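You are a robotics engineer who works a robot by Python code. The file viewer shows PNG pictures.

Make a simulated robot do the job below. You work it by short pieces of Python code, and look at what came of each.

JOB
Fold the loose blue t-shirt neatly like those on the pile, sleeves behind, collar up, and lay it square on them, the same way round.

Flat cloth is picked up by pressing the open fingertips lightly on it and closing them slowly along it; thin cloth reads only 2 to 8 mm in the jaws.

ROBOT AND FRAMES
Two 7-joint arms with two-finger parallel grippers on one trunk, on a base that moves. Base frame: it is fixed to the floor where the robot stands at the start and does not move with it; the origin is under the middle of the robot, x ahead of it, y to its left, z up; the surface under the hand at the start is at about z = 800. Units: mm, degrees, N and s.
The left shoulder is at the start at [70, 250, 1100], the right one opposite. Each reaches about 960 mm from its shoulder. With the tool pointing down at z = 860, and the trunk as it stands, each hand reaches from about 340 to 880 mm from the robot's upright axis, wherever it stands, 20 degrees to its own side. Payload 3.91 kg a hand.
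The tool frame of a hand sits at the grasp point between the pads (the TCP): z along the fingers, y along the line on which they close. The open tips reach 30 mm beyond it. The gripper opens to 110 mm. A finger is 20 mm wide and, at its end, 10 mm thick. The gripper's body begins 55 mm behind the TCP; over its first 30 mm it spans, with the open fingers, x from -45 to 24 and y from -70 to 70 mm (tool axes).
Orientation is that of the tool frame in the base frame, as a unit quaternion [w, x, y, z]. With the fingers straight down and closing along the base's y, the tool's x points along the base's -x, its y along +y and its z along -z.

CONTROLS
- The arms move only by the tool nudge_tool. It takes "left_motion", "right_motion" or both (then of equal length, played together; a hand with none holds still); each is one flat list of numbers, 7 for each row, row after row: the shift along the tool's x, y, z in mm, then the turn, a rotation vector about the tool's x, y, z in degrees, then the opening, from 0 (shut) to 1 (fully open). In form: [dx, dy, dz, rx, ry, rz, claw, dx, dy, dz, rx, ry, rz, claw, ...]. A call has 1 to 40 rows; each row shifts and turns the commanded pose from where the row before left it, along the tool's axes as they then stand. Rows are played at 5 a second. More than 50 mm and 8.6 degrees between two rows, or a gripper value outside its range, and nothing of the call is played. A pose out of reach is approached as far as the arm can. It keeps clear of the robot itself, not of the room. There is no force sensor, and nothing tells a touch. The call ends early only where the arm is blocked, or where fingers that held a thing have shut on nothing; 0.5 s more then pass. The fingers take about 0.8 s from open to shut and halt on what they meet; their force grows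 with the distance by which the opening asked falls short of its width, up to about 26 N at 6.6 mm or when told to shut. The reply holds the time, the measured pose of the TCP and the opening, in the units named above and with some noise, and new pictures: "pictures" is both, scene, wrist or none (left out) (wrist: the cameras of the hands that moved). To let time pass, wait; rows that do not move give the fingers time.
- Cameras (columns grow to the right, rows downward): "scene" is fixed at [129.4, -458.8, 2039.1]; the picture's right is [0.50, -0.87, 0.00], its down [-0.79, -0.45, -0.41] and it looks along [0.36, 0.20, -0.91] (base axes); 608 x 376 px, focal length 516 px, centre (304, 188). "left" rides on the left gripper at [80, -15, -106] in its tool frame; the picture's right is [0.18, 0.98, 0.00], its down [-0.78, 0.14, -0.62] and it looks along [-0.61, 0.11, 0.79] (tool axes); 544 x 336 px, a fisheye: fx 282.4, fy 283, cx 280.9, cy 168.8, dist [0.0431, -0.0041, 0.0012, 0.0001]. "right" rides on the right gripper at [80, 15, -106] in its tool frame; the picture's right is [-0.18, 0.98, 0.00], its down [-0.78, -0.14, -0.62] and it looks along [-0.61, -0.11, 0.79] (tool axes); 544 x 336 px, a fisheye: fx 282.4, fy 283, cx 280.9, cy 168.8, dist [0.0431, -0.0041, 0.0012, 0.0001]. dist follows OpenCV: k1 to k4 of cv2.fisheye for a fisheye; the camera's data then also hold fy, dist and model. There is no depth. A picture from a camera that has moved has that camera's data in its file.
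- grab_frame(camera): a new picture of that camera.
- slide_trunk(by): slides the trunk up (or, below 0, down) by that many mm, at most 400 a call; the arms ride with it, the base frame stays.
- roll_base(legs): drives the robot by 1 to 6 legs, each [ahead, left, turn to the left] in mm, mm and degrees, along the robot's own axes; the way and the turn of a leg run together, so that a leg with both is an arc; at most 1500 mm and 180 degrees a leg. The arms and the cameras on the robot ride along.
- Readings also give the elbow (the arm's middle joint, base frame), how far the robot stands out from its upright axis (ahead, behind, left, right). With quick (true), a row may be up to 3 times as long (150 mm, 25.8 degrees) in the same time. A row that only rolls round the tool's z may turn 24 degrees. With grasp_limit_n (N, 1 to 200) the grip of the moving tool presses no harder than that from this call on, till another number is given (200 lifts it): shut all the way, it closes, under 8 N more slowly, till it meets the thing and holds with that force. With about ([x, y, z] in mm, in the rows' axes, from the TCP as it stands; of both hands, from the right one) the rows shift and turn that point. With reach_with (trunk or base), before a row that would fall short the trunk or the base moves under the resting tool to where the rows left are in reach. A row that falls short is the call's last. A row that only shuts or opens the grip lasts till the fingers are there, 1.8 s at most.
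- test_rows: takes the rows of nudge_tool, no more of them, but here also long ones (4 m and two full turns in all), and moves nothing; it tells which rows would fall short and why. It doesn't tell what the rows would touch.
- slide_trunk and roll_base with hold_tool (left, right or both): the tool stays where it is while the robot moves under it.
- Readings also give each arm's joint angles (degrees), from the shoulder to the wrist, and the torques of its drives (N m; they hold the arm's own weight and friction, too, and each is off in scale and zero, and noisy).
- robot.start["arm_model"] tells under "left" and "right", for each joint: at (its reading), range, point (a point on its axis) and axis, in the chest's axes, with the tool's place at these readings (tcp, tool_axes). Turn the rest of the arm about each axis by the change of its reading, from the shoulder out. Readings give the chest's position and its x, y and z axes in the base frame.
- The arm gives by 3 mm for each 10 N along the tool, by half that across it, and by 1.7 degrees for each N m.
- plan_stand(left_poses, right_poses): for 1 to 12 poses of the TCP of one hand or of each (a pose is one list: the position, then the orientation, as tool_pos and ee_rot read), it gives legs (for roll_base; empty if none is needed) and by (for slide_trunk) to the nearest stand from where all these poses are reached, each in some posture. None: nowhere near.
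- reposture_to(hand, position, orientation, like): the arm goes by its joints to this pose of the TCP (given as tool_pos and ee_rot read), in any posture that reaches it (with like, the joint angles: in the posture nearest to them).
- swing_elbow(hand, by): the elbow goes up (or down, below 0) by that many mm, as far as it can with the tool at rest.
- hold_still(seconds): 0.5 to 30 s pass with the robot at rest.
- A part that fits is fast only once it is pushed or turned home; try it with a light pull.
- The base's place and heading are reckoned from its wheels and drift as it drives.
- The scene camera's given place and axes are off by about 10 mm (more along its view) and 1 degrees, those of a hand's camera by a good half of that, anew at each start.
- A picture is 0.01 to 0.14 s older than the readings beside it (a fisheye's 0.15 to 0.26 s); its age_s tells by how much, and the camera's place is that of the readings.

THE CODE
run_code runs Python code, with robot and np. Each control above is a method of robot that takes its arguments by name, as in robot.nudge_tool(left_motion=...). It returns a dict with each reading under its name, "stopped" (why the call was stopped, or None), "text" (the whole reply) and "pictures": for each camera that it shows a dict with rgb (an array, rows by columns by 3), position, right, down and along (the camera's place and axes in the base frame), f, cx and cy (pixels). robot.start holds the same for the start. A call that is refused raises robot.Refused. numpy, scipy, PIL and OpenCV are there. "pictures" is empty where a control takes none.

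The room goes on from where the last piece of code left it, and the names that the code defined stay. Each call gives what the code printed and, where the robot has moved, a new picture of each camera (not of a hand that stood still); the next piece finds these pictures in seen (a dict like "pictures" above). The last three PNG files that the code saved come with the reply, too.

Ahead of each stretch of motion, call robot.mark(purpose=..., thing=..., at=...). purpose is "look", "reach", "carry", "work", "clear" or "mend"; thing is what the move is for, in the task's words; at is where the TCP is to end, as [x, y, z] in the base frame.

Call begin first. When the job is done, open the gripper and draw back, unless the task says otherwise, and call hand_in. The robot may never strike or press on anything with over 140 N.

Request:
begin()

```text
The code runs in /workdir/runs/start0.
t: 0.0
left_tool_pos: [576.8, -1.9, 1143.3]
left_ee_rot: [0.0, -0.002, 1.0, 0.001]
left_gripper_width: 110.0
left_joint angles: [99.7, 11.9, -67.5, 81.9, 96.5, -115.3, 73.5]
left_joint torques: [23.85, 1.29, 10.93, -1.01, 0.09, -0.11, -0.21]
left_elbow: [458.0, 313.9, 1175.0]
right_tool_pos: [419.2, -579.4, 1089.5]
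right_ee_rot: [-0.003, 0.0, 1.0, 0.001]
right_gripper_width: 110.0
right_joint angles: [16.7, 107.0, -3.6, 103.2, 109.3, -99.4, 11.8]
right_joint torques: [7.53, 20.03, 8.5, -2.74, 0.03, -0.13, 0.04]
right_elbow: [56.1, -633.0, 1216.9]
trunk travel left (down, up): [-535.0, 405.0]
robot x, y, heading: [-1.9, 1.1, -0.2]
stands out: [630.0, 290.0, 390.0, 710.0]
chest position: [3.6, -2.1, 1099.9]
chest axes: [[1.0, 0.0, -0.0033], [0.0, 1.0, 0.0019], [0.0033, -0.0019, 1.0]]
at 0 s; pictures: scene, right, left
```

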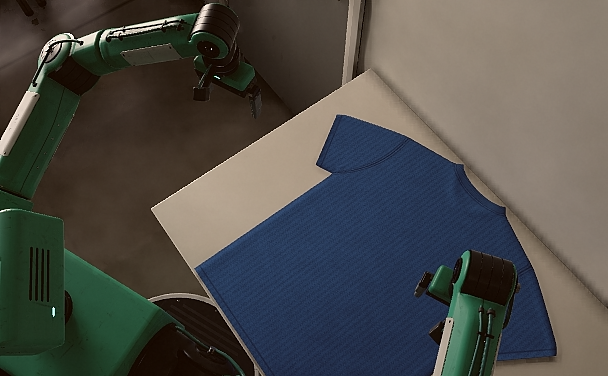

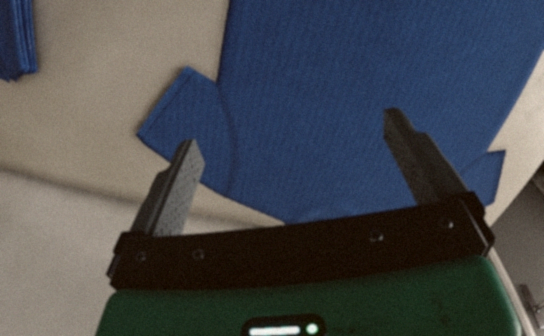

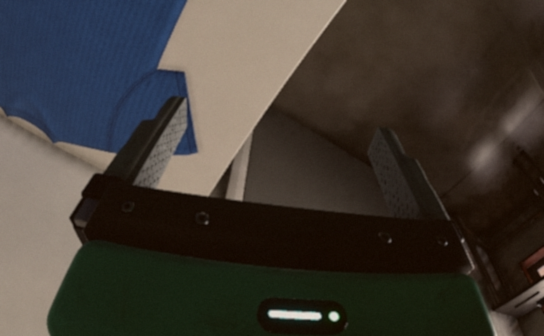

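```python
import cv2, json
from PIL import Image
print(robot.start.keys())
P=robot.start['pictures']
for k,v in P.items():
    print(k,{a:(b if a!='rgb' else b.shape) for a,b in v.items()})
    Image.fromarray(v['rgb']).resize((v['rgb'].shape[1]*3,v['rgb'].shape[0]*3),Image.LANCZOS).save(f'start_{k}.png')
print(robot.start['arm_model'])
print(robot.start['text'])
```

```text
dict_keys(['stopped', 'text', 't', 'left_tool_pos', 'left_ee_rot', 'left_gripper_width', 'left_joint angles', 'left_joint torques', 'left_elbow', 'right_tool_pos', 'right_ee_rot', 'right_gripper_width', 'right_joint angles', 'right_joint torques', 'right_elbow', 'trunk travel left (down, up)', 'robot x, y, heading', 'stands out', 'chest position', 'chest axes', 'pictures', 'arm_model'])
scene {'position': array([ 129.4, -458.8, 2039.1]), 'right': array([ 0.4987, -0.8668,  0.    ]), 'down': array([-0.7905, -0.4548, -0.4101]), 'along': array([ 0.3555,  0.2045, -0.912 ]), 'f': 516.5, 'cx': 304.0, 'cy': 188.0, 'age_s': 0.097, 'rgb': (376, 608, 3)}
right {'position': array([ 338.9, -565.4, 1196.8]), 'right': array([0.1791, 0.9838, 0.0024]), 'down': array([ 0.7787, -0.1433,  0.6108]), 'along': array([ 0.6013, -0.1076, -0.7918]), 'f': 282.4, 'cx': 280.9, 'cy': 168.8, 'fy': 283.0, 'dist': array([ 0.0431, -0.0041,  0.0012,  0.0001]), 'model': 'fisheye', 'age_s': 0.209, 'rgb': (336, 544, 3)}
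left {'position': array([ 497.7,  -16.6, 1249. ]), 'right': array([-0.1812,  0.9835,  0.0021]), 'down': array([0.7736, 0.1413, 0.6177]), 'along': array([ 0.6072,  0.1135, -0.7864]), 'f': 282.4, 'cx': 280.9, 'cy': 168.8, 'fy': 283.0, 'dist': array([ 0.0431, -0.0041,  0.0012,  0.0001]), 'model': 'fisheye', 'age_s': 0.226, 'rgb': (336, 544, 3)}
{'left': {'at': [99.73, 11.87, -67.47, 81.88, 96.49, -115.33, 73.53], 'range': [[-66.0, 170.0], [-23.0, 147.0], [-147.0, 147.0], [2.0, 144.0], [-164.0, 164.0], [-115.0, 115.0], [-172.0, 172.0]], 'point': [[66.4, 176.5, 0.2], [66.4, 252.1, 0.1], [182.1, 276.8, 20.2], [454.4, 316.4, 75.6], [503.5, 220.6, 128.8], [567.9, 3.0, 237.4], [568.3, 2.9, 182.4]], 'axis': [[0.0, -1.0, 0.0019], [-0.1722, 0.0019, 0.9851], [-0.964, -0.206, -0.1682], [0.2367, -0.3767, -0.8956], [-0.2561, 0.865, -0.4315], [-0.958, -0.2868, -0.0064], [-0.0073, 0.002, 1.0]], 'slides': [False, False, False, False, False, False, False], 'tcp': [569.3, 2.6, 47.4], 'tool_axes': [[-1.0, -0.0035, -0.0073], [-0.0035, 1.0, -0.002], [0.0073, -0.002, -1.0]]}, 'right': {'at': [16.68, 106.99, -3.59, 103.21, 109.3, -99.37, 11.77], 'range': [[-66.0, 170.0], [-23.0, 147.0], [-147.0, 147.0], [2.0, 144.0], [-164.0, 164.0], [-115.0, 115.0], [-172.0, 172.0]], 'point': [[66.4, -172.3, 0.9], [66.4, -247.9, 1.0], [56.2, -362.6, 34.8], [51.9, -630.6, 118.2], [169.1, -625.5, 144.0], [412.2, -574.9, 184.7], [412.2, -574.9, 129.7]], 'axis': [[0.0, -1.0, 0.0019], [-0.957, -0.0006, -0.2902], [-0.0848, -0.9558, 0.2814], [-0.2172, 0.2934, 0.931], [0.9661, 0.2011, 0.162], [0.2036, -0.979, 0.0011], [-0.0006, -0.0012, -1.0]], 'slides': [False, False, False, False, False, False, False], 'tcp': [412.1, -575.1, -5.3], 'tool_axes': [[-1.0, 0.0004, 0.0006], [0.0004, 1.0, -0.0012], [-0.0006, -0.0012, -1.0]]}}
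t: 0.0
left_tool_pos: [576.8, -1.9, 1143.3]
left_ee_rot: [0.0, -0.002, 1.0, 0.001]
left_gripper_width: 110.0
left_joint angles: [99.7, 11.9, -67.5, 81.9, 96.5, -115.3, 73.5]
left_joint torques: [23.85, 1.29, 10.93, -1.01, 0.09, -0.11, -0.21]
left_elbow: [458.0, 313.9, 1175.0]
right_tool_pos: [419.2, -579.4, 1089.5]
right_ee_rot: [-0.003, 0.0, 1.0, 0.001]
right_gripper_width: 110.0
right_joint angles: [16.7, 107.0, -3.6, 103.2, 109.3, -99.4, 11.8]
right_joint torques: [7.53, 20.03, 8.5, -2.74, 0.03, -0.13, 0.04]
right_elbow: [56.1, -633.0, 1216.9]
trunk travel left (down, up): [-535.0, 405.0]
robot x, y, heading: [-1.9, 1.1, -0.2]
stands out: [630.0, 290.0, 390.0, 710.0]
chest position: [3.6, -2.1, 1099.9]
chest axes: [[1.0, 0.0, -0.0033], [0.0, 1.0, 0.0019], [0.0033, -0.0019, 1.0]]
at 0 s; pictures: start_scene.png, start_right.png, start_left.png
```

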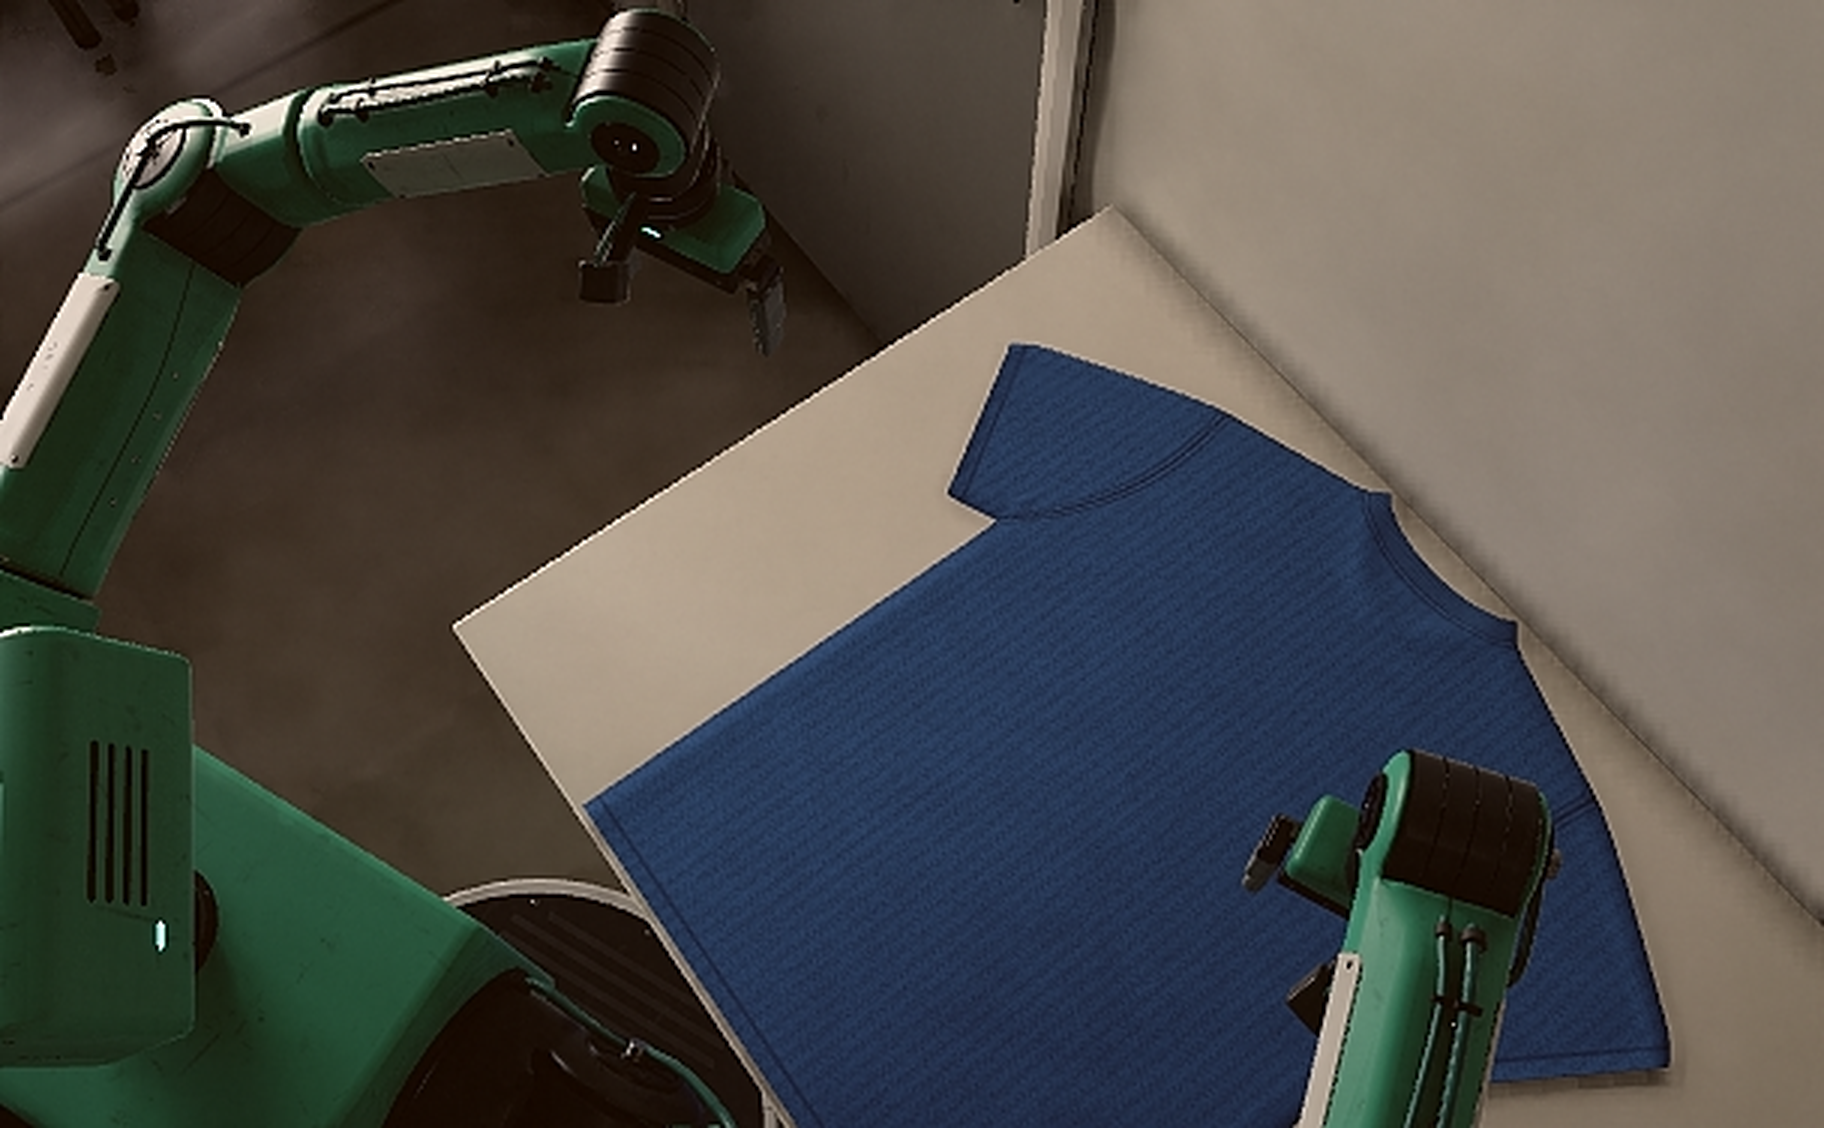

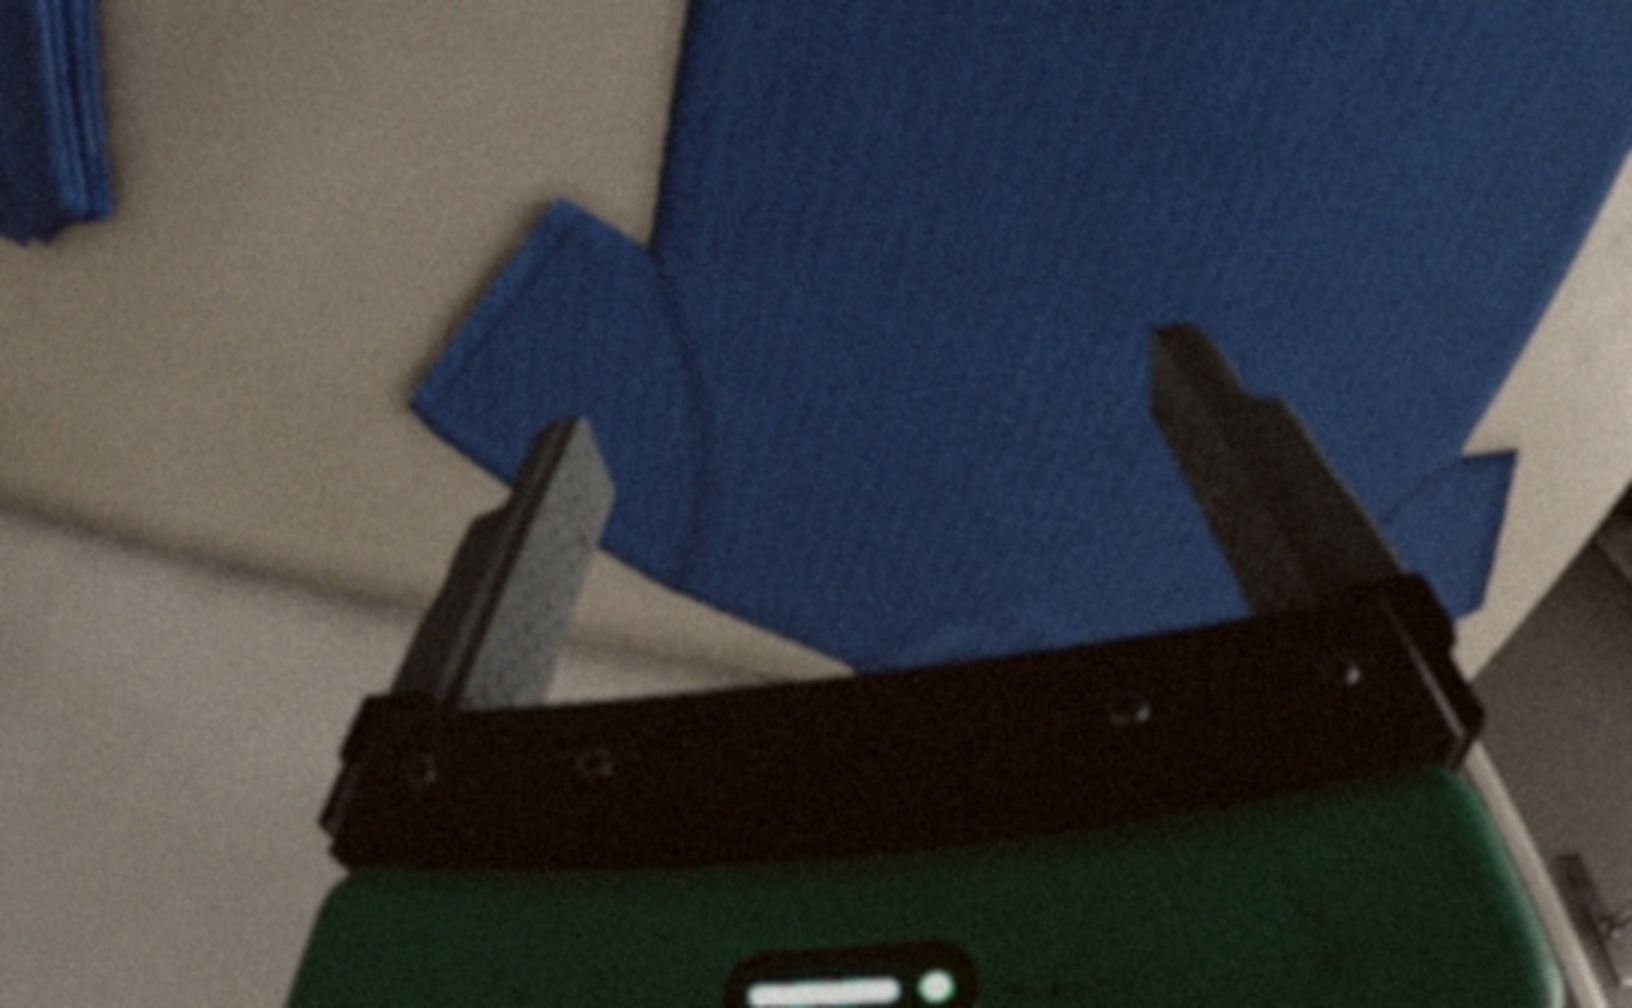

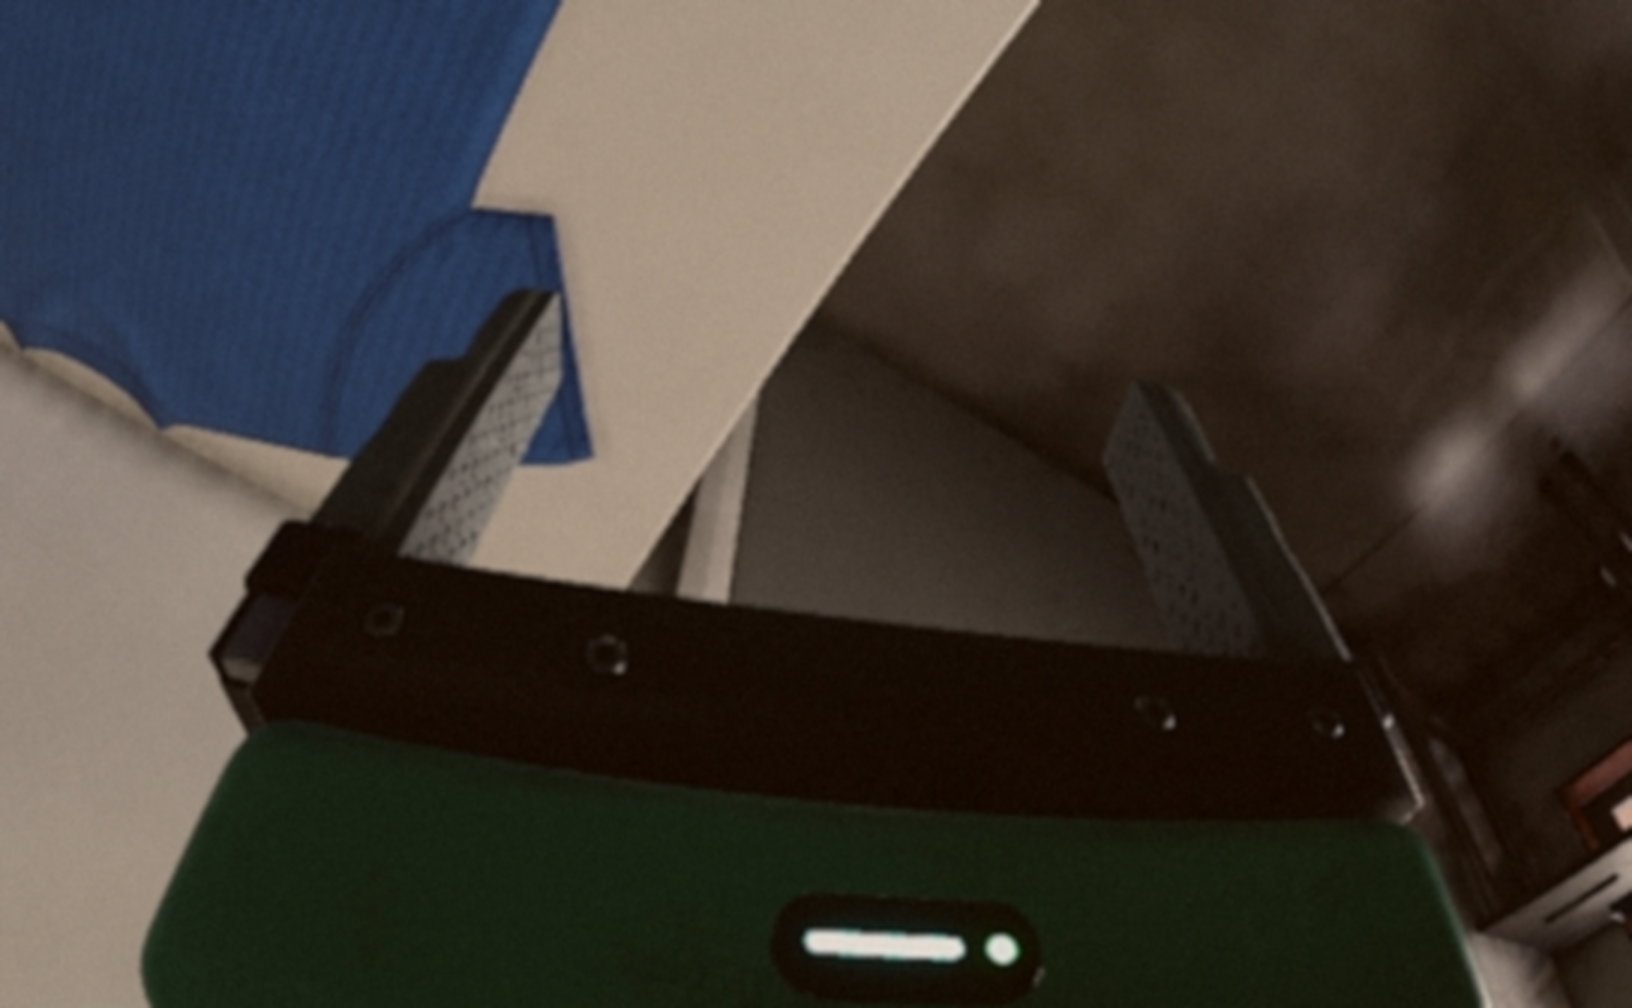

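```python
from scipy.spatial.transform import Rotation as Rot
def proj(c,X):
    X=np.asarray(X,float); d=X-c['position']
    x=d@c['right']; y=d@c['down']; z=d@c['along']
    if c.get('model')=='fisheye':
        r=np.hypot(x,y); th=np.arctan2(r,z); k=c['dist']
        thd=th*(1+k[0]*th**2+k[1]*th**4+k[2]*th**6+k[3]*th**8)
        s=thd/np.maximum(r,1e-9)
        return np.stack([c['cx']+c['f']*x*s,c['cy']+c['fy']*y*s],-1), th<1.45
    return np.stack([c['cx']+c['f']*x/z,c['cy']+c['f']*y/z],-1), z>0
def ray(c,u,v):
    if c.get('model')=='fisheye':
        x=(u-c['cx'])/c['f']; y=(v-c['cy'])/c['fy']; thd=np.hypot(x,y); k=c['dist']; th=thd
        for _ in range(20): th=thd/(1+k[0]*th**2+k[1]*th**4+k[2]*th**6+k[3]*th**8)
        s=np.sin(th)/max(thd,1e-9)
        d=x*s*c['right']+y*s*c['down']+np.cos(th)*c['along']
    else:
        d=(u-c['cx'])/c['f']*c['right']+(v-c['cy'])/c['f']*c['down']+c['along']
    return d/np.linalg.norm(d)
def bp(c,u,v,z=800):
    d=ray(c,u,v); return c['position']+d*(z-c['position'][2])/d[2]
def ortho(c,z=800,xr=(0,1100),yr=(-1300,200),res=1.0,grid=100,rgb=None):
    # image: up=+x, left=+y
    xs=np.arange(xr[1],xr[0],-res); ys=np.arange(yr[1],yr[0],-res)
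    Y,X=np.meshgrid(ys,xs); W=np.stack([X,Y,np.full_like(X,z)],-1)
    uv,ok=proj(c,W)
    im=cv2.remap(c['rgb'] if rgb is None else rgb,uv[...,0].astype(np.float32),uv[...,1].astype(np.float32),cv2.INTER_CUBIC)
    im[~ok]=0
    im=np.ascontiguousarray(im)
    if grid:
        for x in np.arange(np.ceil(xr[0]/grid)*grid,xr[1],grid):
            r=int((xr[1]-x)/res); cv2.line(im,(0,r),(im.shape[1],r),(255,255,0),1) if False else None
            for y in np.arange(np.ceil(yr[0]/grid)*grid,yr[1],grid):
                cc=int((yr[1]-y)/res); cv2.drawMarker(im,(cc,r),(255,255,0),cv2.MARKER_CROSS,7,1)
            cv2.putText(im,str(int(x)),(2,r),0,0.45,(255,255,0),1)
        for y in np.arange(np.ceil(yr[0]/grid)*grid,yr[1],grid):
            cv2.putText(im,str(int(y)),(int((yr[1]-y)/res)-15,12),0,0.45,(255,255,0),1)
    return im
for k in P: Image.fromarray(ortho(P[k],xr=(-200,1100),yr=(-1400,200))).save(f'o_{k}.png')
c=P['scene']
for n,(u,v) in dict(tblA=(453,627),tblB=(1112,207),wall=(1824,922),tblfront=(770,1090),hemL=(585,804),hemcut=(790,1127),pitL=(997,520),slL1=(948,492),slL2=(1010,345),shL=(1225,412),colL=(1390,493),colR=(1516,623),shR=(1597,797),slR2=(1670,1066)).items():
    print(n,bp(c,(u+.5)/3-.5,(v+.5)/3-.5).round())
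```

```text
tblA [364. 133. 800.]
tblB [1042. -158.  800.]
wall [ 704. -963.  800.]
tblfront [ 178. -305.  800.]
hemL [292. -55. 800.]
hemcut [ 164. -332.  800.]
pitL [ 688. -224.  800.]
slL1 [ 690. -172.  800.]
slL2 [ 854. -147.  800.]
shL [ 889. -352.  800.]
colL [ 887. -516.  800.]
colR [ 824. -659.  800.]
shR [ 712. -772.  800.]
slR2 [ 537. -893.  800.]
at 0 s; pictures: o_scene.png, o_right.png, o_left.png
```

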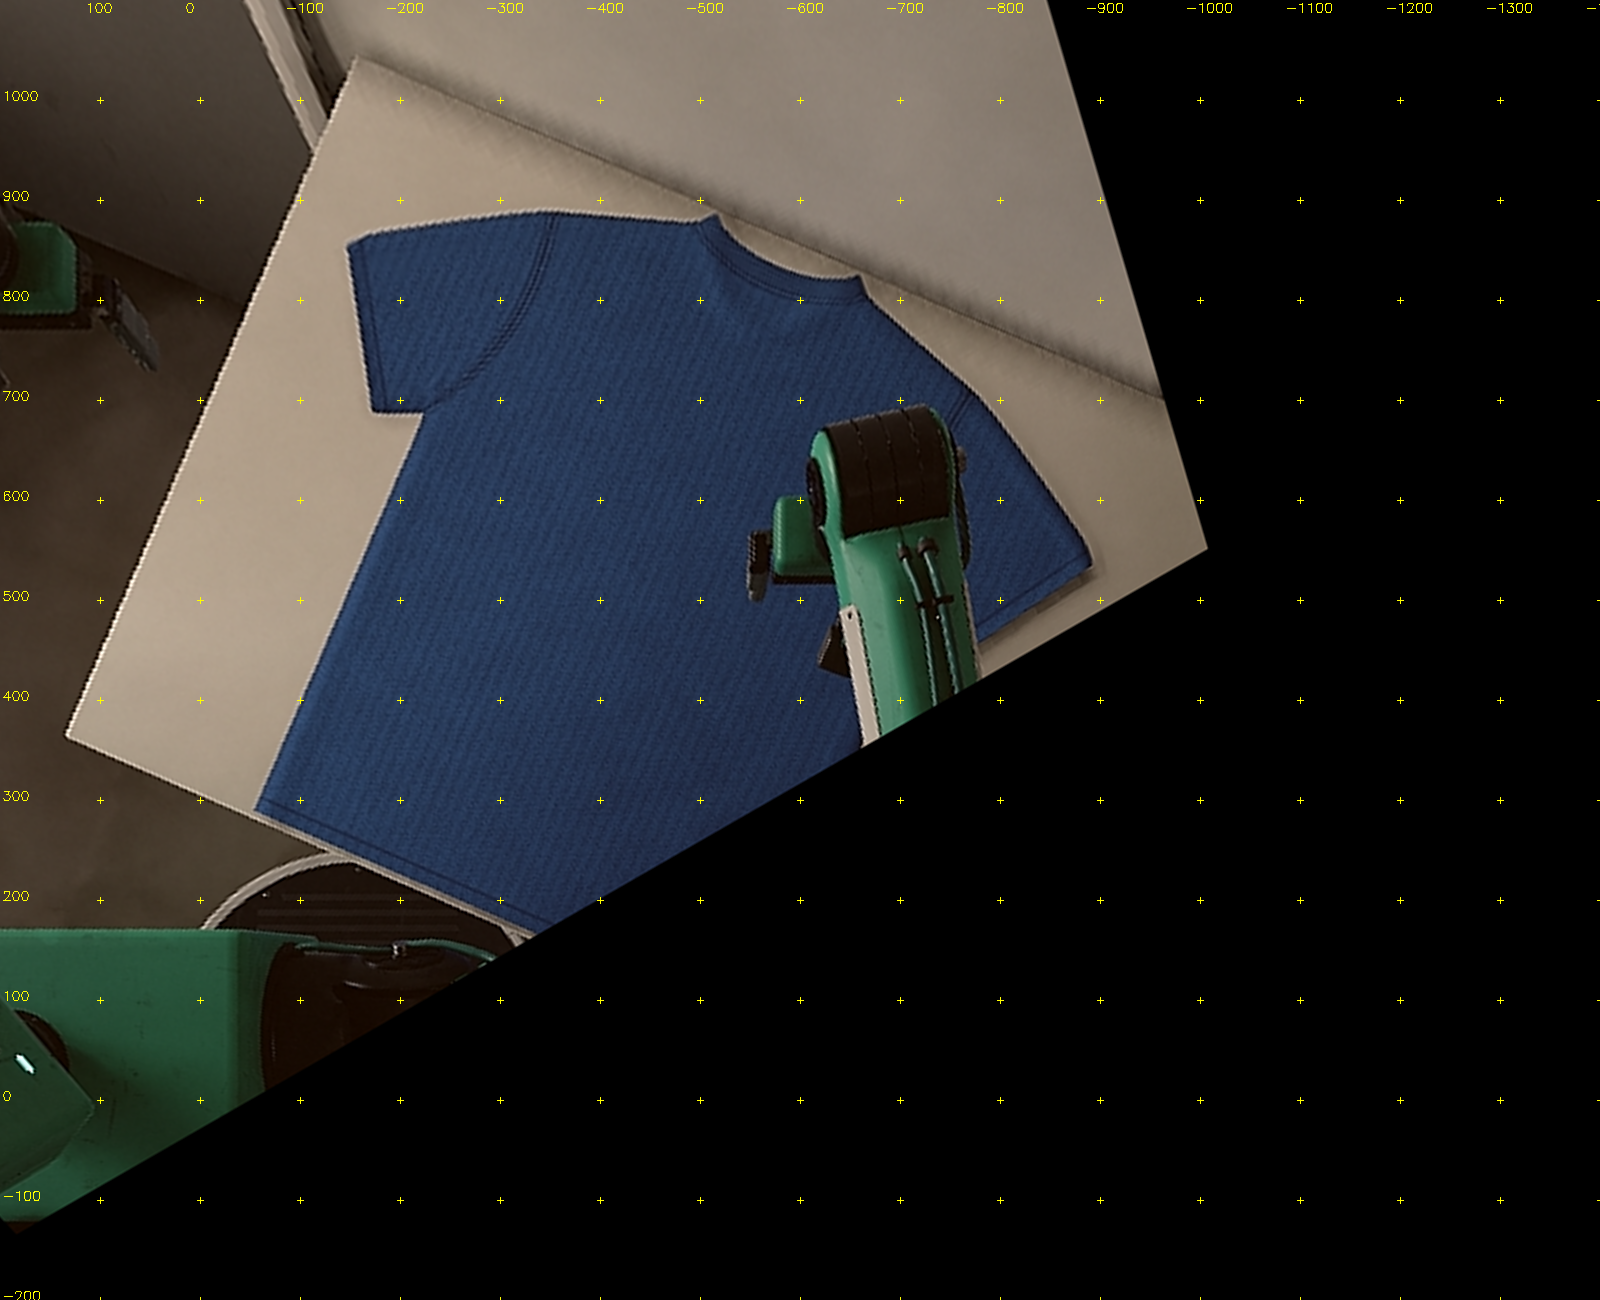

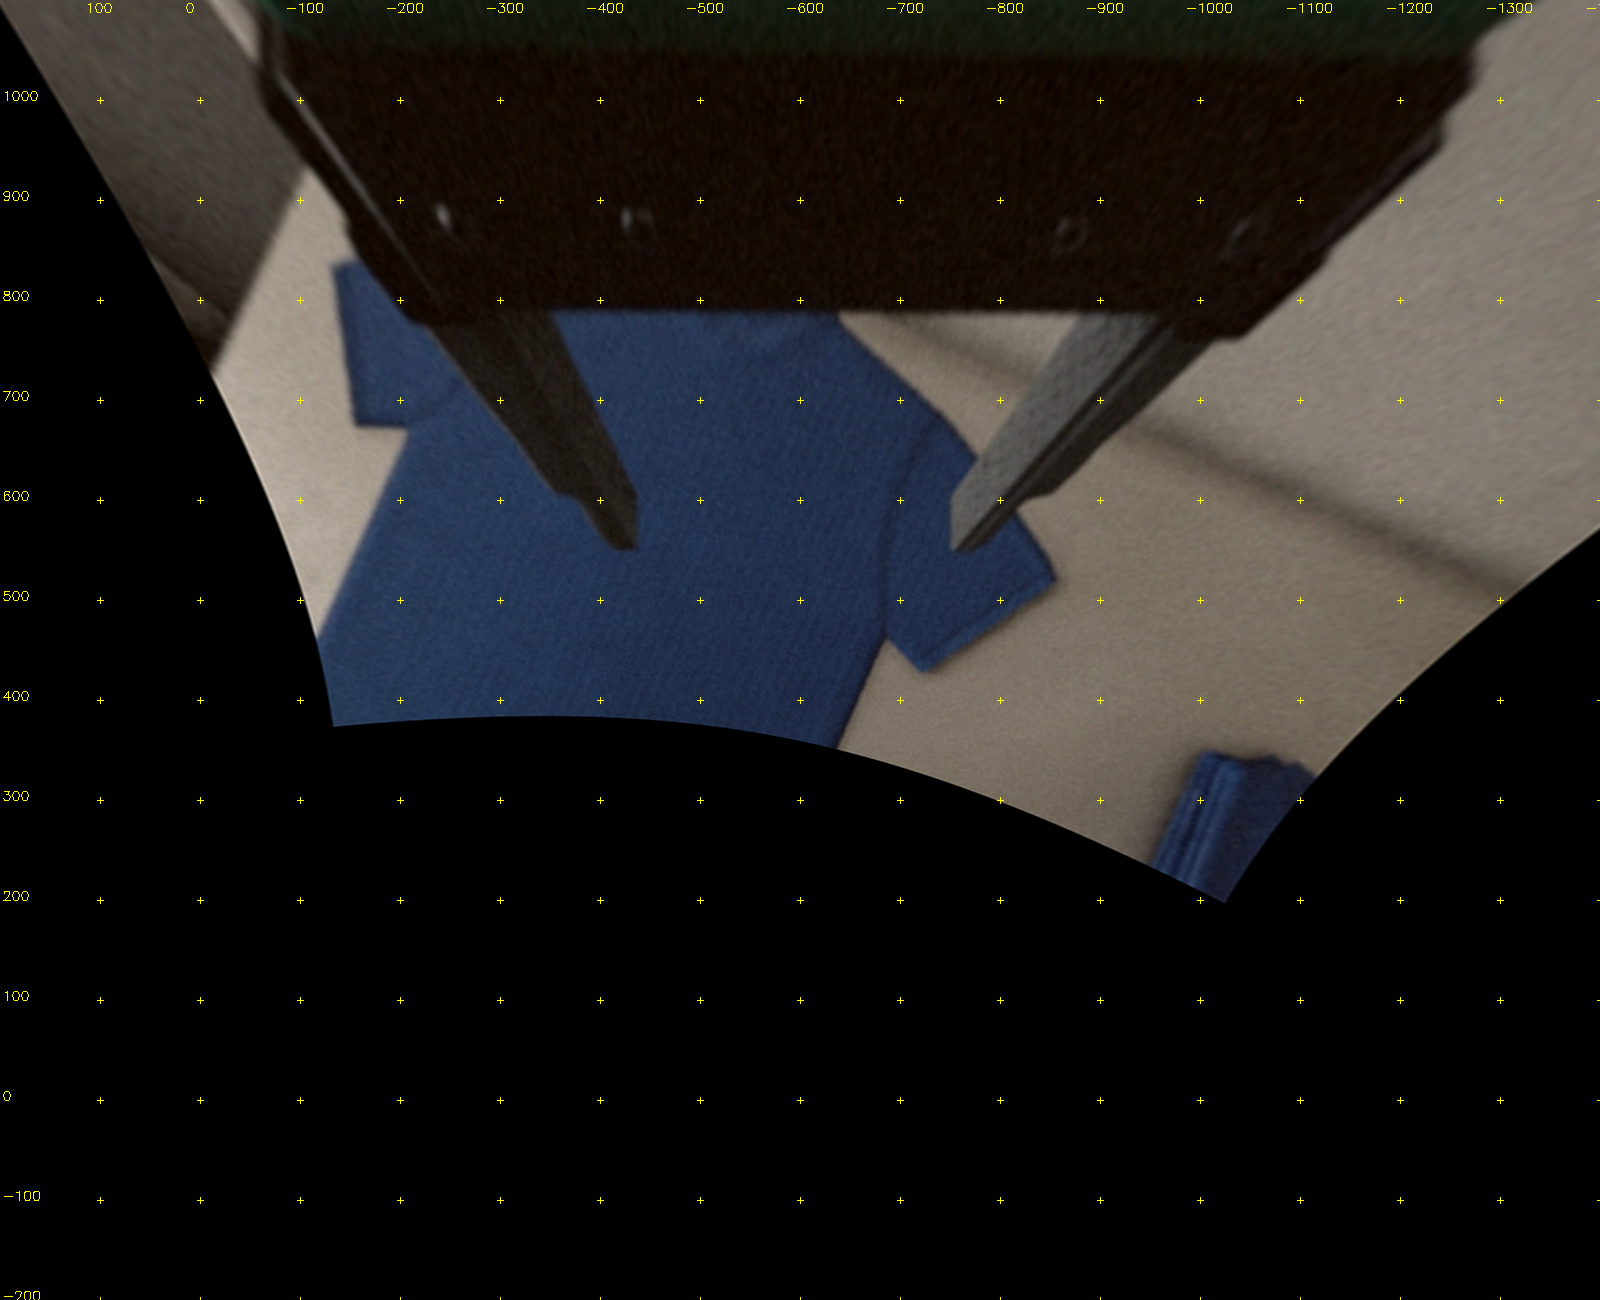

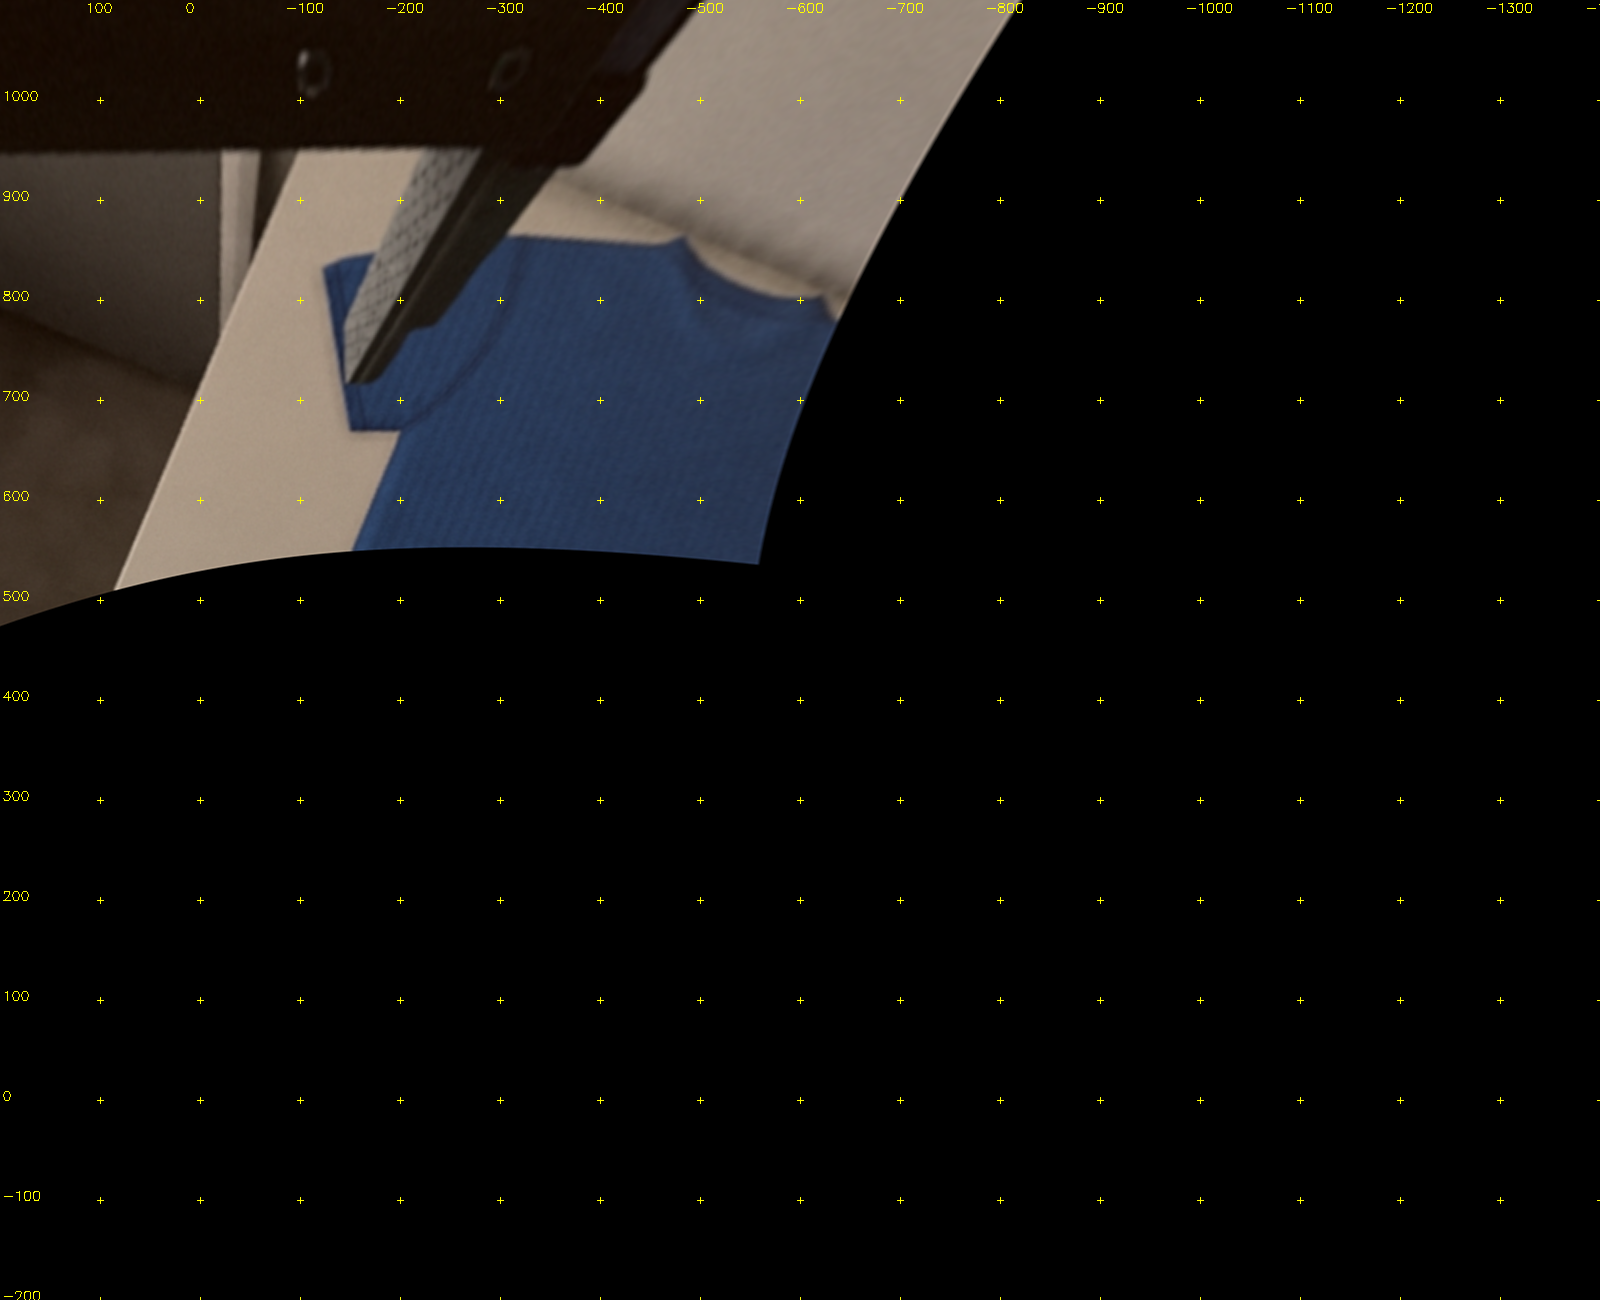

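```python
def avg_frame(cam,n=6):
    fs=[robot.grab_frame(camera=cam)['pictures'][cam] for _ in range(n)]
    c=dict(fs[-1]); c['rgb']=np.mean([f['rgb'].astype(float) for f in fs],0).round().astype(np.uint8)
    for k in ('position','right','down','along'): c[k]=np.mean([f[k] for f in fs],0)
    return c
S0=avg_frame('scene'); R0=avg_frame('right'); L0=avg_frame('left')
def tri(obs):
    A=np.zeros((3,3)); b=np.zeros(3)
    for c,(u,v) in obs:
        d=ray(c,u,v); M=np.eye(3)-np.outer(d,d); A+=M; b+=M@c['position']
    X=np.linalg.solve(A,b); return X,[ (proj(c,X)[0]-np.array(uv)).round(1) for c,uv in obs]
f3=lambda u,v:((u+.5)/3-.5,(v+.5)/3-.5)
pts=dict(pitL=[(S0,f3(997,520)),(R0,f3(1463,453)),(L0,f3(472,208))],
 slL1=[(S0,f3(948,492)),(R0,f3(1517,450)),(L0,f3(553,215))],
 slL2=[(S0,f3(1010,345)),(R0,f3(1482,607)),(L0,f3(593,458))],
 slR2=[(S0,f3(1670,1066)),(R0,f3(411,403))],
 shR=[(S0,f3(1597,797)),(R0,f3(678,587))],
 colL=[(S0,f3(1390,493)),(L0,f3(163,431))],
 colR=[(S0,f3(1516,623)),(L0,f3(22,351))])
for n,o in pts.items():
    print(n,*tri(o))
    if len(o)==3: print('   hands only',*tri(o[1:]))
def gam(im,g=0.6): return (255*(im/255.)**g).astype(np.uint8)
Image.fromarray(gam(ortho(S0,z=300,xr=(-200,700),yr=(-500,500),res=1))).save('a.png')
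Image.fromarray(gam(R0['rgb'][:130,:130],0.7)).resize((910,910),Image.BICUBIC).save('b.png')
```

```text
pitL [ 678.58278362 -209.25286277  794.31644908] [array([-6.5,  1.1]), array([-4.2,  2.1]), array([-4.1,  3.2])]
   hands only [ 672.29783213 -201.0828117   795.9138648 ] [array([ 0.1, -0.4]), array([-0.2,  0.5])]
slL1 [ 679.63536529 -159.29916666  796.45254771] [array([-6.2,  1.5]), array([-3.3,  1.1]), array([-4.8,  4.5])]
   hands only [ 673.40046977 -152.01921268  797.3536342 ] [array([ 0.3, -1.5]), array([-0.8,  1.7])]
slL2 [ 848.17072975 -131.15029092  790.19401472] [array([-6. ,  0.9]), array([-3.7,  1.6]), array([-3.1,  2.5])]
   hands only [ 839.60676863 -124.26790937  793.41633421] [array([ 0. , -0.4]), array([-0.2,  0.5])]
slR2 [ 570.05575951 -931.04780898  692.80162083] [array([-0. ,  0.9]), array([0.5, 0.8])]
shR [ 756.78115954 -784.20851339  712.61546925] [array([-3.1, -3.2]), array([-4.6, -0.7])]
colL [ 901.28790954 -518.51212498  764.90433435] [array([-0.6,  2.1]), array([0.1, 2.4])]
colR [ 833.76091656 -663.82447781  770.89257979] [array([-0.9,  2.1]), array([-0. ,  2.3])]
at 0 s; pictures: a.png, b.png
```

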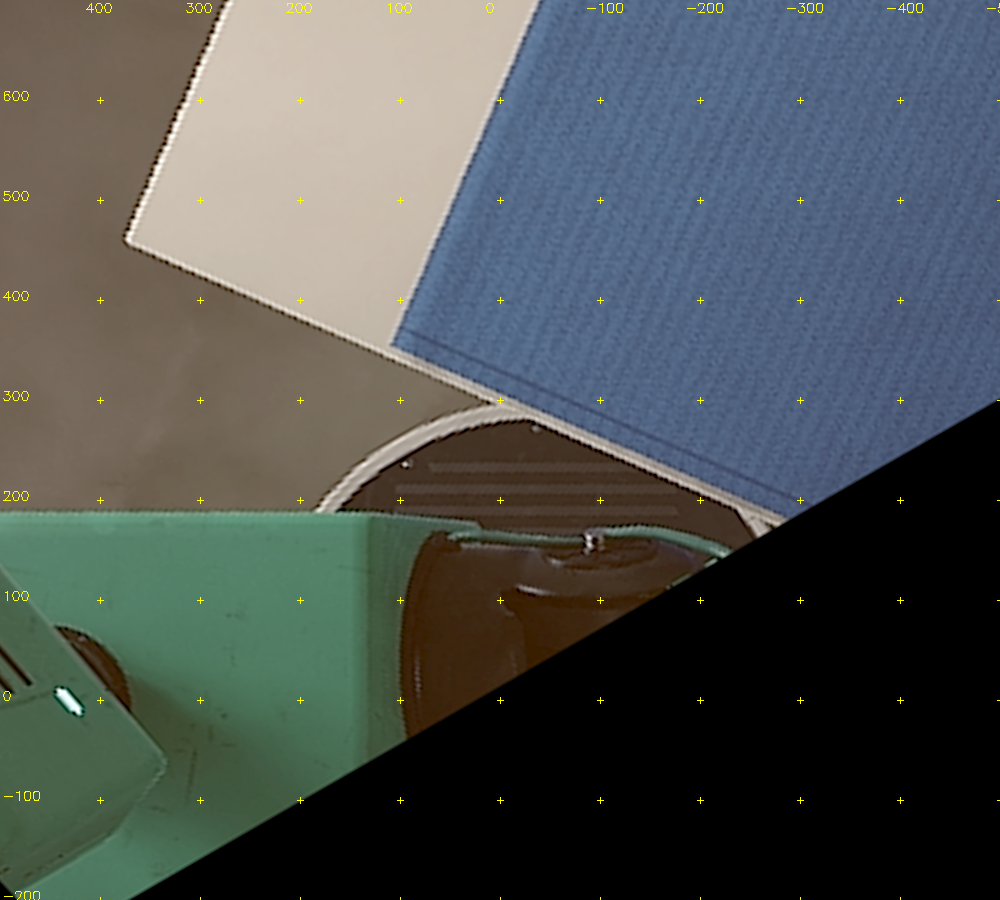

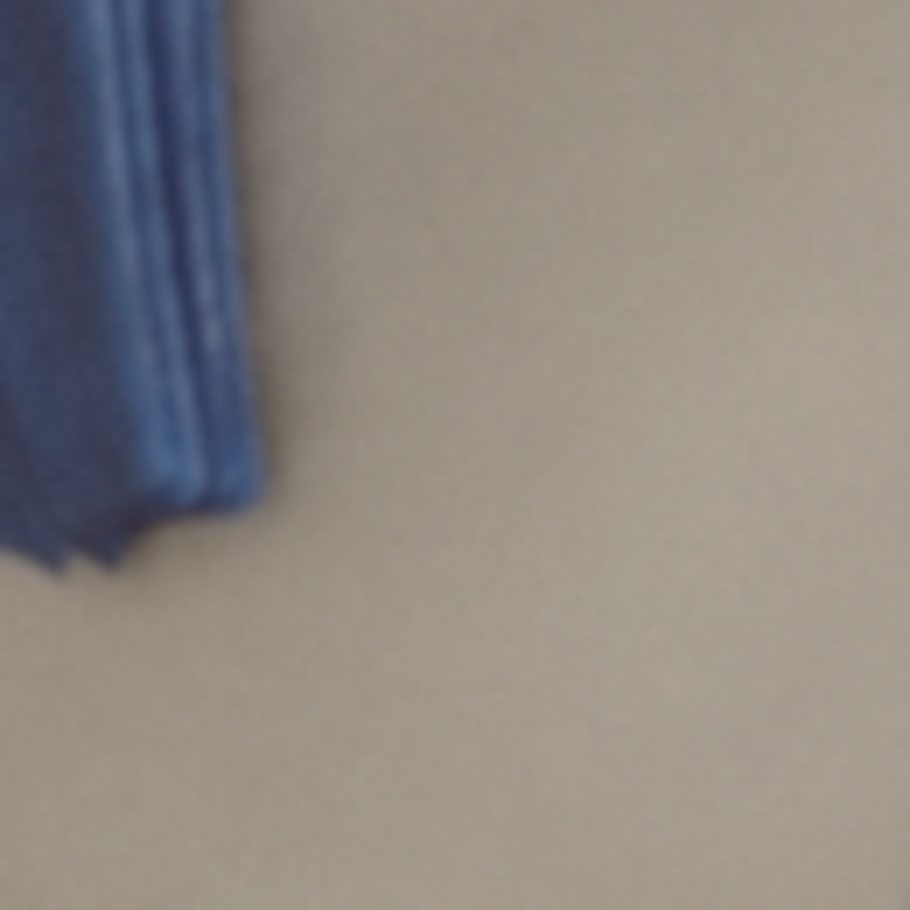

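```python
from scipy.optimize import least_squares
def adj(c,p):
    c=dict(c); Rm=Rot.from_rotvec(np.radians(p[3:6])).as_matrix()
    c['position']=c['position']+p[:3]
    for k in('right','down','along'): c[k]=Rm@c[k]
    return c
names=list(pts)
def res(p):
    cs={id(S0):adj(S0,p[0:6]),id(R0):adj(R0,p[6:12]),id(L0):adj(L0,p[12:18])}
    r=list(p[0:3]/12)+list(p[3:6]/0.8)+list(p[6:9]/4)+list(p[9:12]/0.4)+list(p[12:15]/4)+list(p[15:18]/0.4)+[(p[18]-803)/4]
    for i,n in enumerate(names):
        X=np.array([p[19+2*i],p[20+2*i],p[18]])
        for c,uv in pts[n]: r+=list((proj(cs[id(c)],X)[0]-np.array(uv))/0.6)
    return np.array(r)
p0=np.r_[np.zeros(18),803,np.concatenate([bp(*[pts[n][-1][0],*pts[n][-1][1]])[:2] for n in names])]
sol=least_squares(res,p0); np.set_printoptions(precision=2,suppress=True,linewidth=160)
print(sol.x[:19],sol.cost); SC=sol.x[:6]
Sc=adj(S0,SC)
TH=np.radians(-23.0)
def T2B(p): 
    p=np.asarray(p,float); c,s=np.cos(TH),np.sin(TH)
    return np.stack([c*p[...,0]-s*p[...,1],s*p[...,0]+c*p[...,1],p[...,2]],-1)
def B2T(p):
    p=np.asarray(p,float); c,s=np.cos(-TH),np.sin(-TH)
    return np.stack([c*p[...,0]-s*p[...,1],s*p[...,0]+c*p[...,1],p[...,2]],-1)
def camT(c):
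    c=dict(c)
    for k in('position','right','down','along'): c[k]=B2T(c[k])
    return c
for n,(u,v) in dict(tblA=(453,627),tblB=(1112,207),wall=(1824,922),tblfront=(770,1090),hemL=(585,804),hemcut=(790,1127),pitL=(997,520),slL1=(948,492),slL2=(1010,345),shL=(1225,412),colL=(1390,493),colR=(1516,623),shR=(1597,797),slR2=(1670,1066)).items():
    print(n,bp(camT(Sc),*f3(u,v),z=802).round())
Rc=camT(adj(R0,sol.x[6:12]))
for n,(u,v) in dict(pitR=(651,247),slR1=(559,199),slR2=(411,403),side=(688,2),pile=(110,215),pile2=(95,2)).items(): print(n,bp(Rc,*f3(u,v),z=802).round())
Image.fromarray(ortho(camT(Sc),z=802,xr=(150,1100),yr=(-800,350))).save('a.png')
```

```text
[  0.73   6.43 -17.71   0.69   0.36   0.41  -1.61  -0.83   4.02  -0.39  -0.28   0.5    1.53   0.11   0.93  -0.17  -0.07  -0.43 800.02] 9.098087998526228
tblA [264. 274. 802.]
tblB [990. 272. 802.]
wall [ 994. -585.  802.]
tblfront [ 268. -197.  802.]
hemL [273.  75. 802.]
hemcut [ 265. -227.  802.]
pitL [696.  75. 802.]
slL1 [678. 123. 802.]
slL2 [816. 209. 802.]
shL [926.  37. 802.]
colL [ 987. -112.  802.]
colR [ 986. -265.  802.]
shR [ 928. -410.  802.]
slR2 [ 818. -587.  802.]
pitR [ 697. -451.  802.]
slR1 [ 680. -500.  802.]
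slR2 [ 818. -586.  802.]
side [ 575. -451.  802.]
pile [ 721. -796.  802.]
pile2 [ 593. -789.  802.]
at 0 s; pictures: a.png
```

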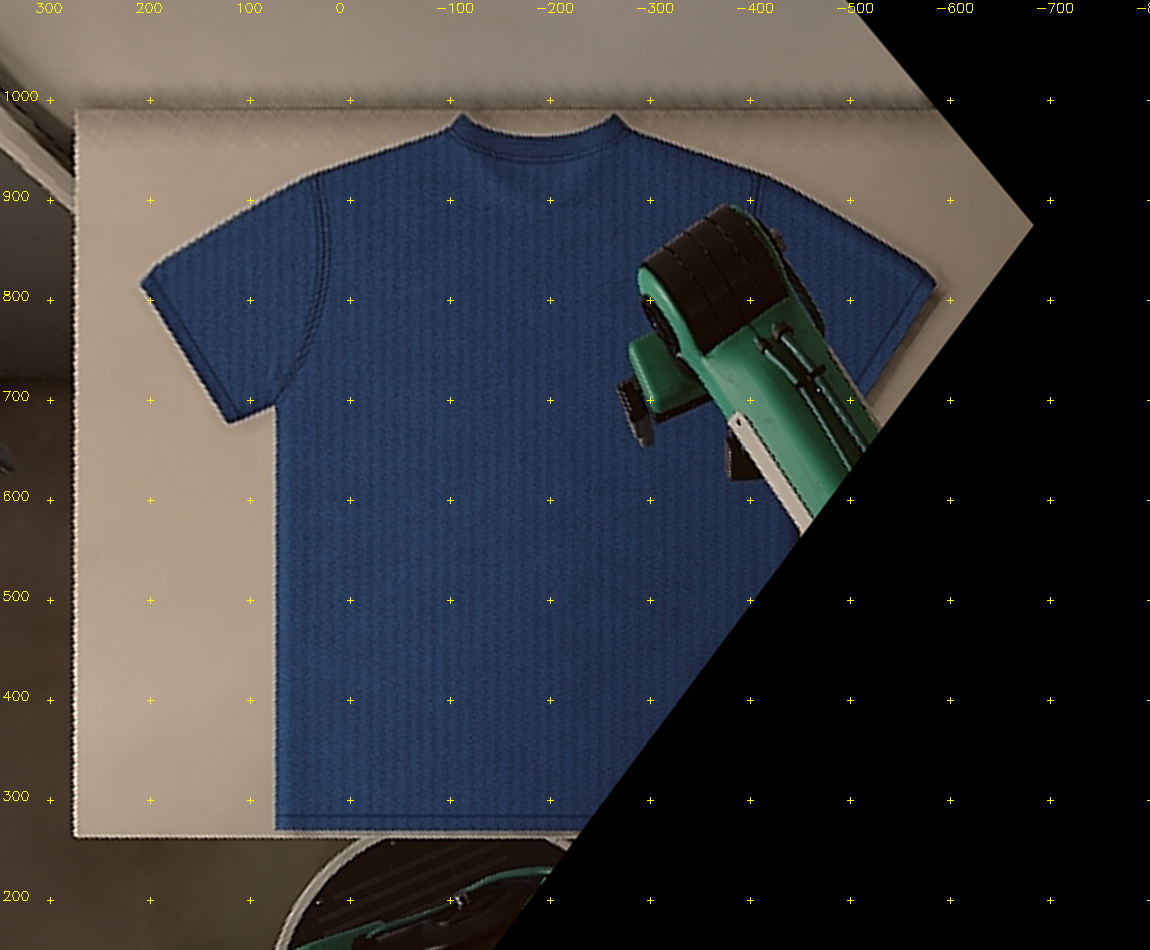

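```python
RT=Rot.from_euler('z',TH).as_matrix()   # table->base
R_DOWN=np.array([[-1,0,0],[0,1,0],[0,0,-1.]])
def ori(yaw=0,pitch=0,roll=0):
    """table frame. yaw about z; pitch>0 fingers point to +u; roll>0 fingers point to +v (tilts in table axes, applied after yaw)"""
    return (Rot.from_euler('x',roll,degrees=True)*Rot.from_euler('y',-pitch,degrees=True)*Rot.from_euler('z',yaw,degrees=True)).as_matrix()@R_DOWN
def q2R(q): return Rot.from_quat([q[1],q[2],q[3],q[0]]).as_matrix()
def R2q(R): x,y,z,w=Rot.from_matrix(R).as_quat(); return [w,x,y,z]
last=robot.start
def meas(h,r=None):
    r=r or last
    return B2T(r[h+'_tool_pos']), RT.T@q2R(r[h+'_ee_rot'])
def stand(r=None):
    r=r or last; x,y,a=r['robot x, y, heading']; p=B2T([x,y,0]); return np.array([p[0],p[1],a+23.0])
def rows_from(p,R,way):
    out=[]
    for (q,Q,g) in way:
        d=R.T@(np.asarray(q,float)-p); rv=Rot.from_matrix(R.T@Q).as_rotvec(degrees=True)
        out+=list(d)+list(rv)+[float(g)]; p,R=np.asarray(q,float),Q
    return [float(x) for x in out]
def virt(way,st,dz=0):
    cur=stand(); A=Rot.from_euler('z',cur[2]-st[2],degrees=True).as_matrix()
    return [(A@(np.asarray(q,float)-[st[0],st[1],dz])+[cur[0],cur[1],0],A@Q,g) for q,Q,g in way]
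def test(L=None,R=None,st=None,dz=0):
    kw={}
    for h,w in(('left',L),('right',R)):
        if w is not None: kw[h+'_motion']=rows_from(*meas(h),virt(w,st,dz) if st is not None else w)
    try: return robot.test_rows(**kw)
    except robot.Refused as e: return {'text':'REFUSED '+str(e)}
far=lambda p:[([815,195,950],ori(0,p),1),([815,195,830],ori(0,p),1),([815,-50,1020],ori(0,p),1),([815,-295,835],ori(0,p),1)]
near=lambda p:[([310,65,950],ori(0,p),1),([310,65,830],ori(0,p),1),([310,-50,930],ori(0,p),1),([310,-160,835],ori(0,p),1)]
r=test(far(25),near(0),st=[0,-188,0]); print(r)
r=test(far(25),near(0),st=[0,-188,-20]); print(r['text'])
r=test(far(25),near(0),st=[-40,-100,-20]); print(r['text'])
```

```text
{'stopped': None, 'text': 'right hand would fall short: row 1, 2, 3, 4 (row 1: joint 1, 2 at its end (1 is at the shoulder); short by 348.0 mm and 0.0 degrees; another posture of the arm reaches the last pose; with reach_with the robot looks for a place from which the rows are in reach)', 'right hand would fall short': 'row 1, 2, 3, 4 (row 1: joint 1, 2 at its end (1 is at the shoulder); short by 348.0 mm and 0.0 degrees; another posture of the arm reaches the last pose; with reach_with the robot looks for a place from which the rows are in reach)', 'pictures': {}}
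right hand would fall short: row 1, 2, 3, 4 (row 1: joint 2 at its end (1 is at the shoulder); short by 456.0 mm and 10.0 degrees; another posture of the arm reaches the last pose; with reach_with the robot looks for a place from which the rows are in reach)
right hand would fall short: row 1, 2, 3, 4 (row 1: joint 1, 2 at its end (1 is at the shoulder); short by 374.0 mm and 9.0 degrees; another posture of the arm reaches the last pose; with reach_with the robot looks for a place from which the rows are in reach)
at 0 s; pictures: scene
```

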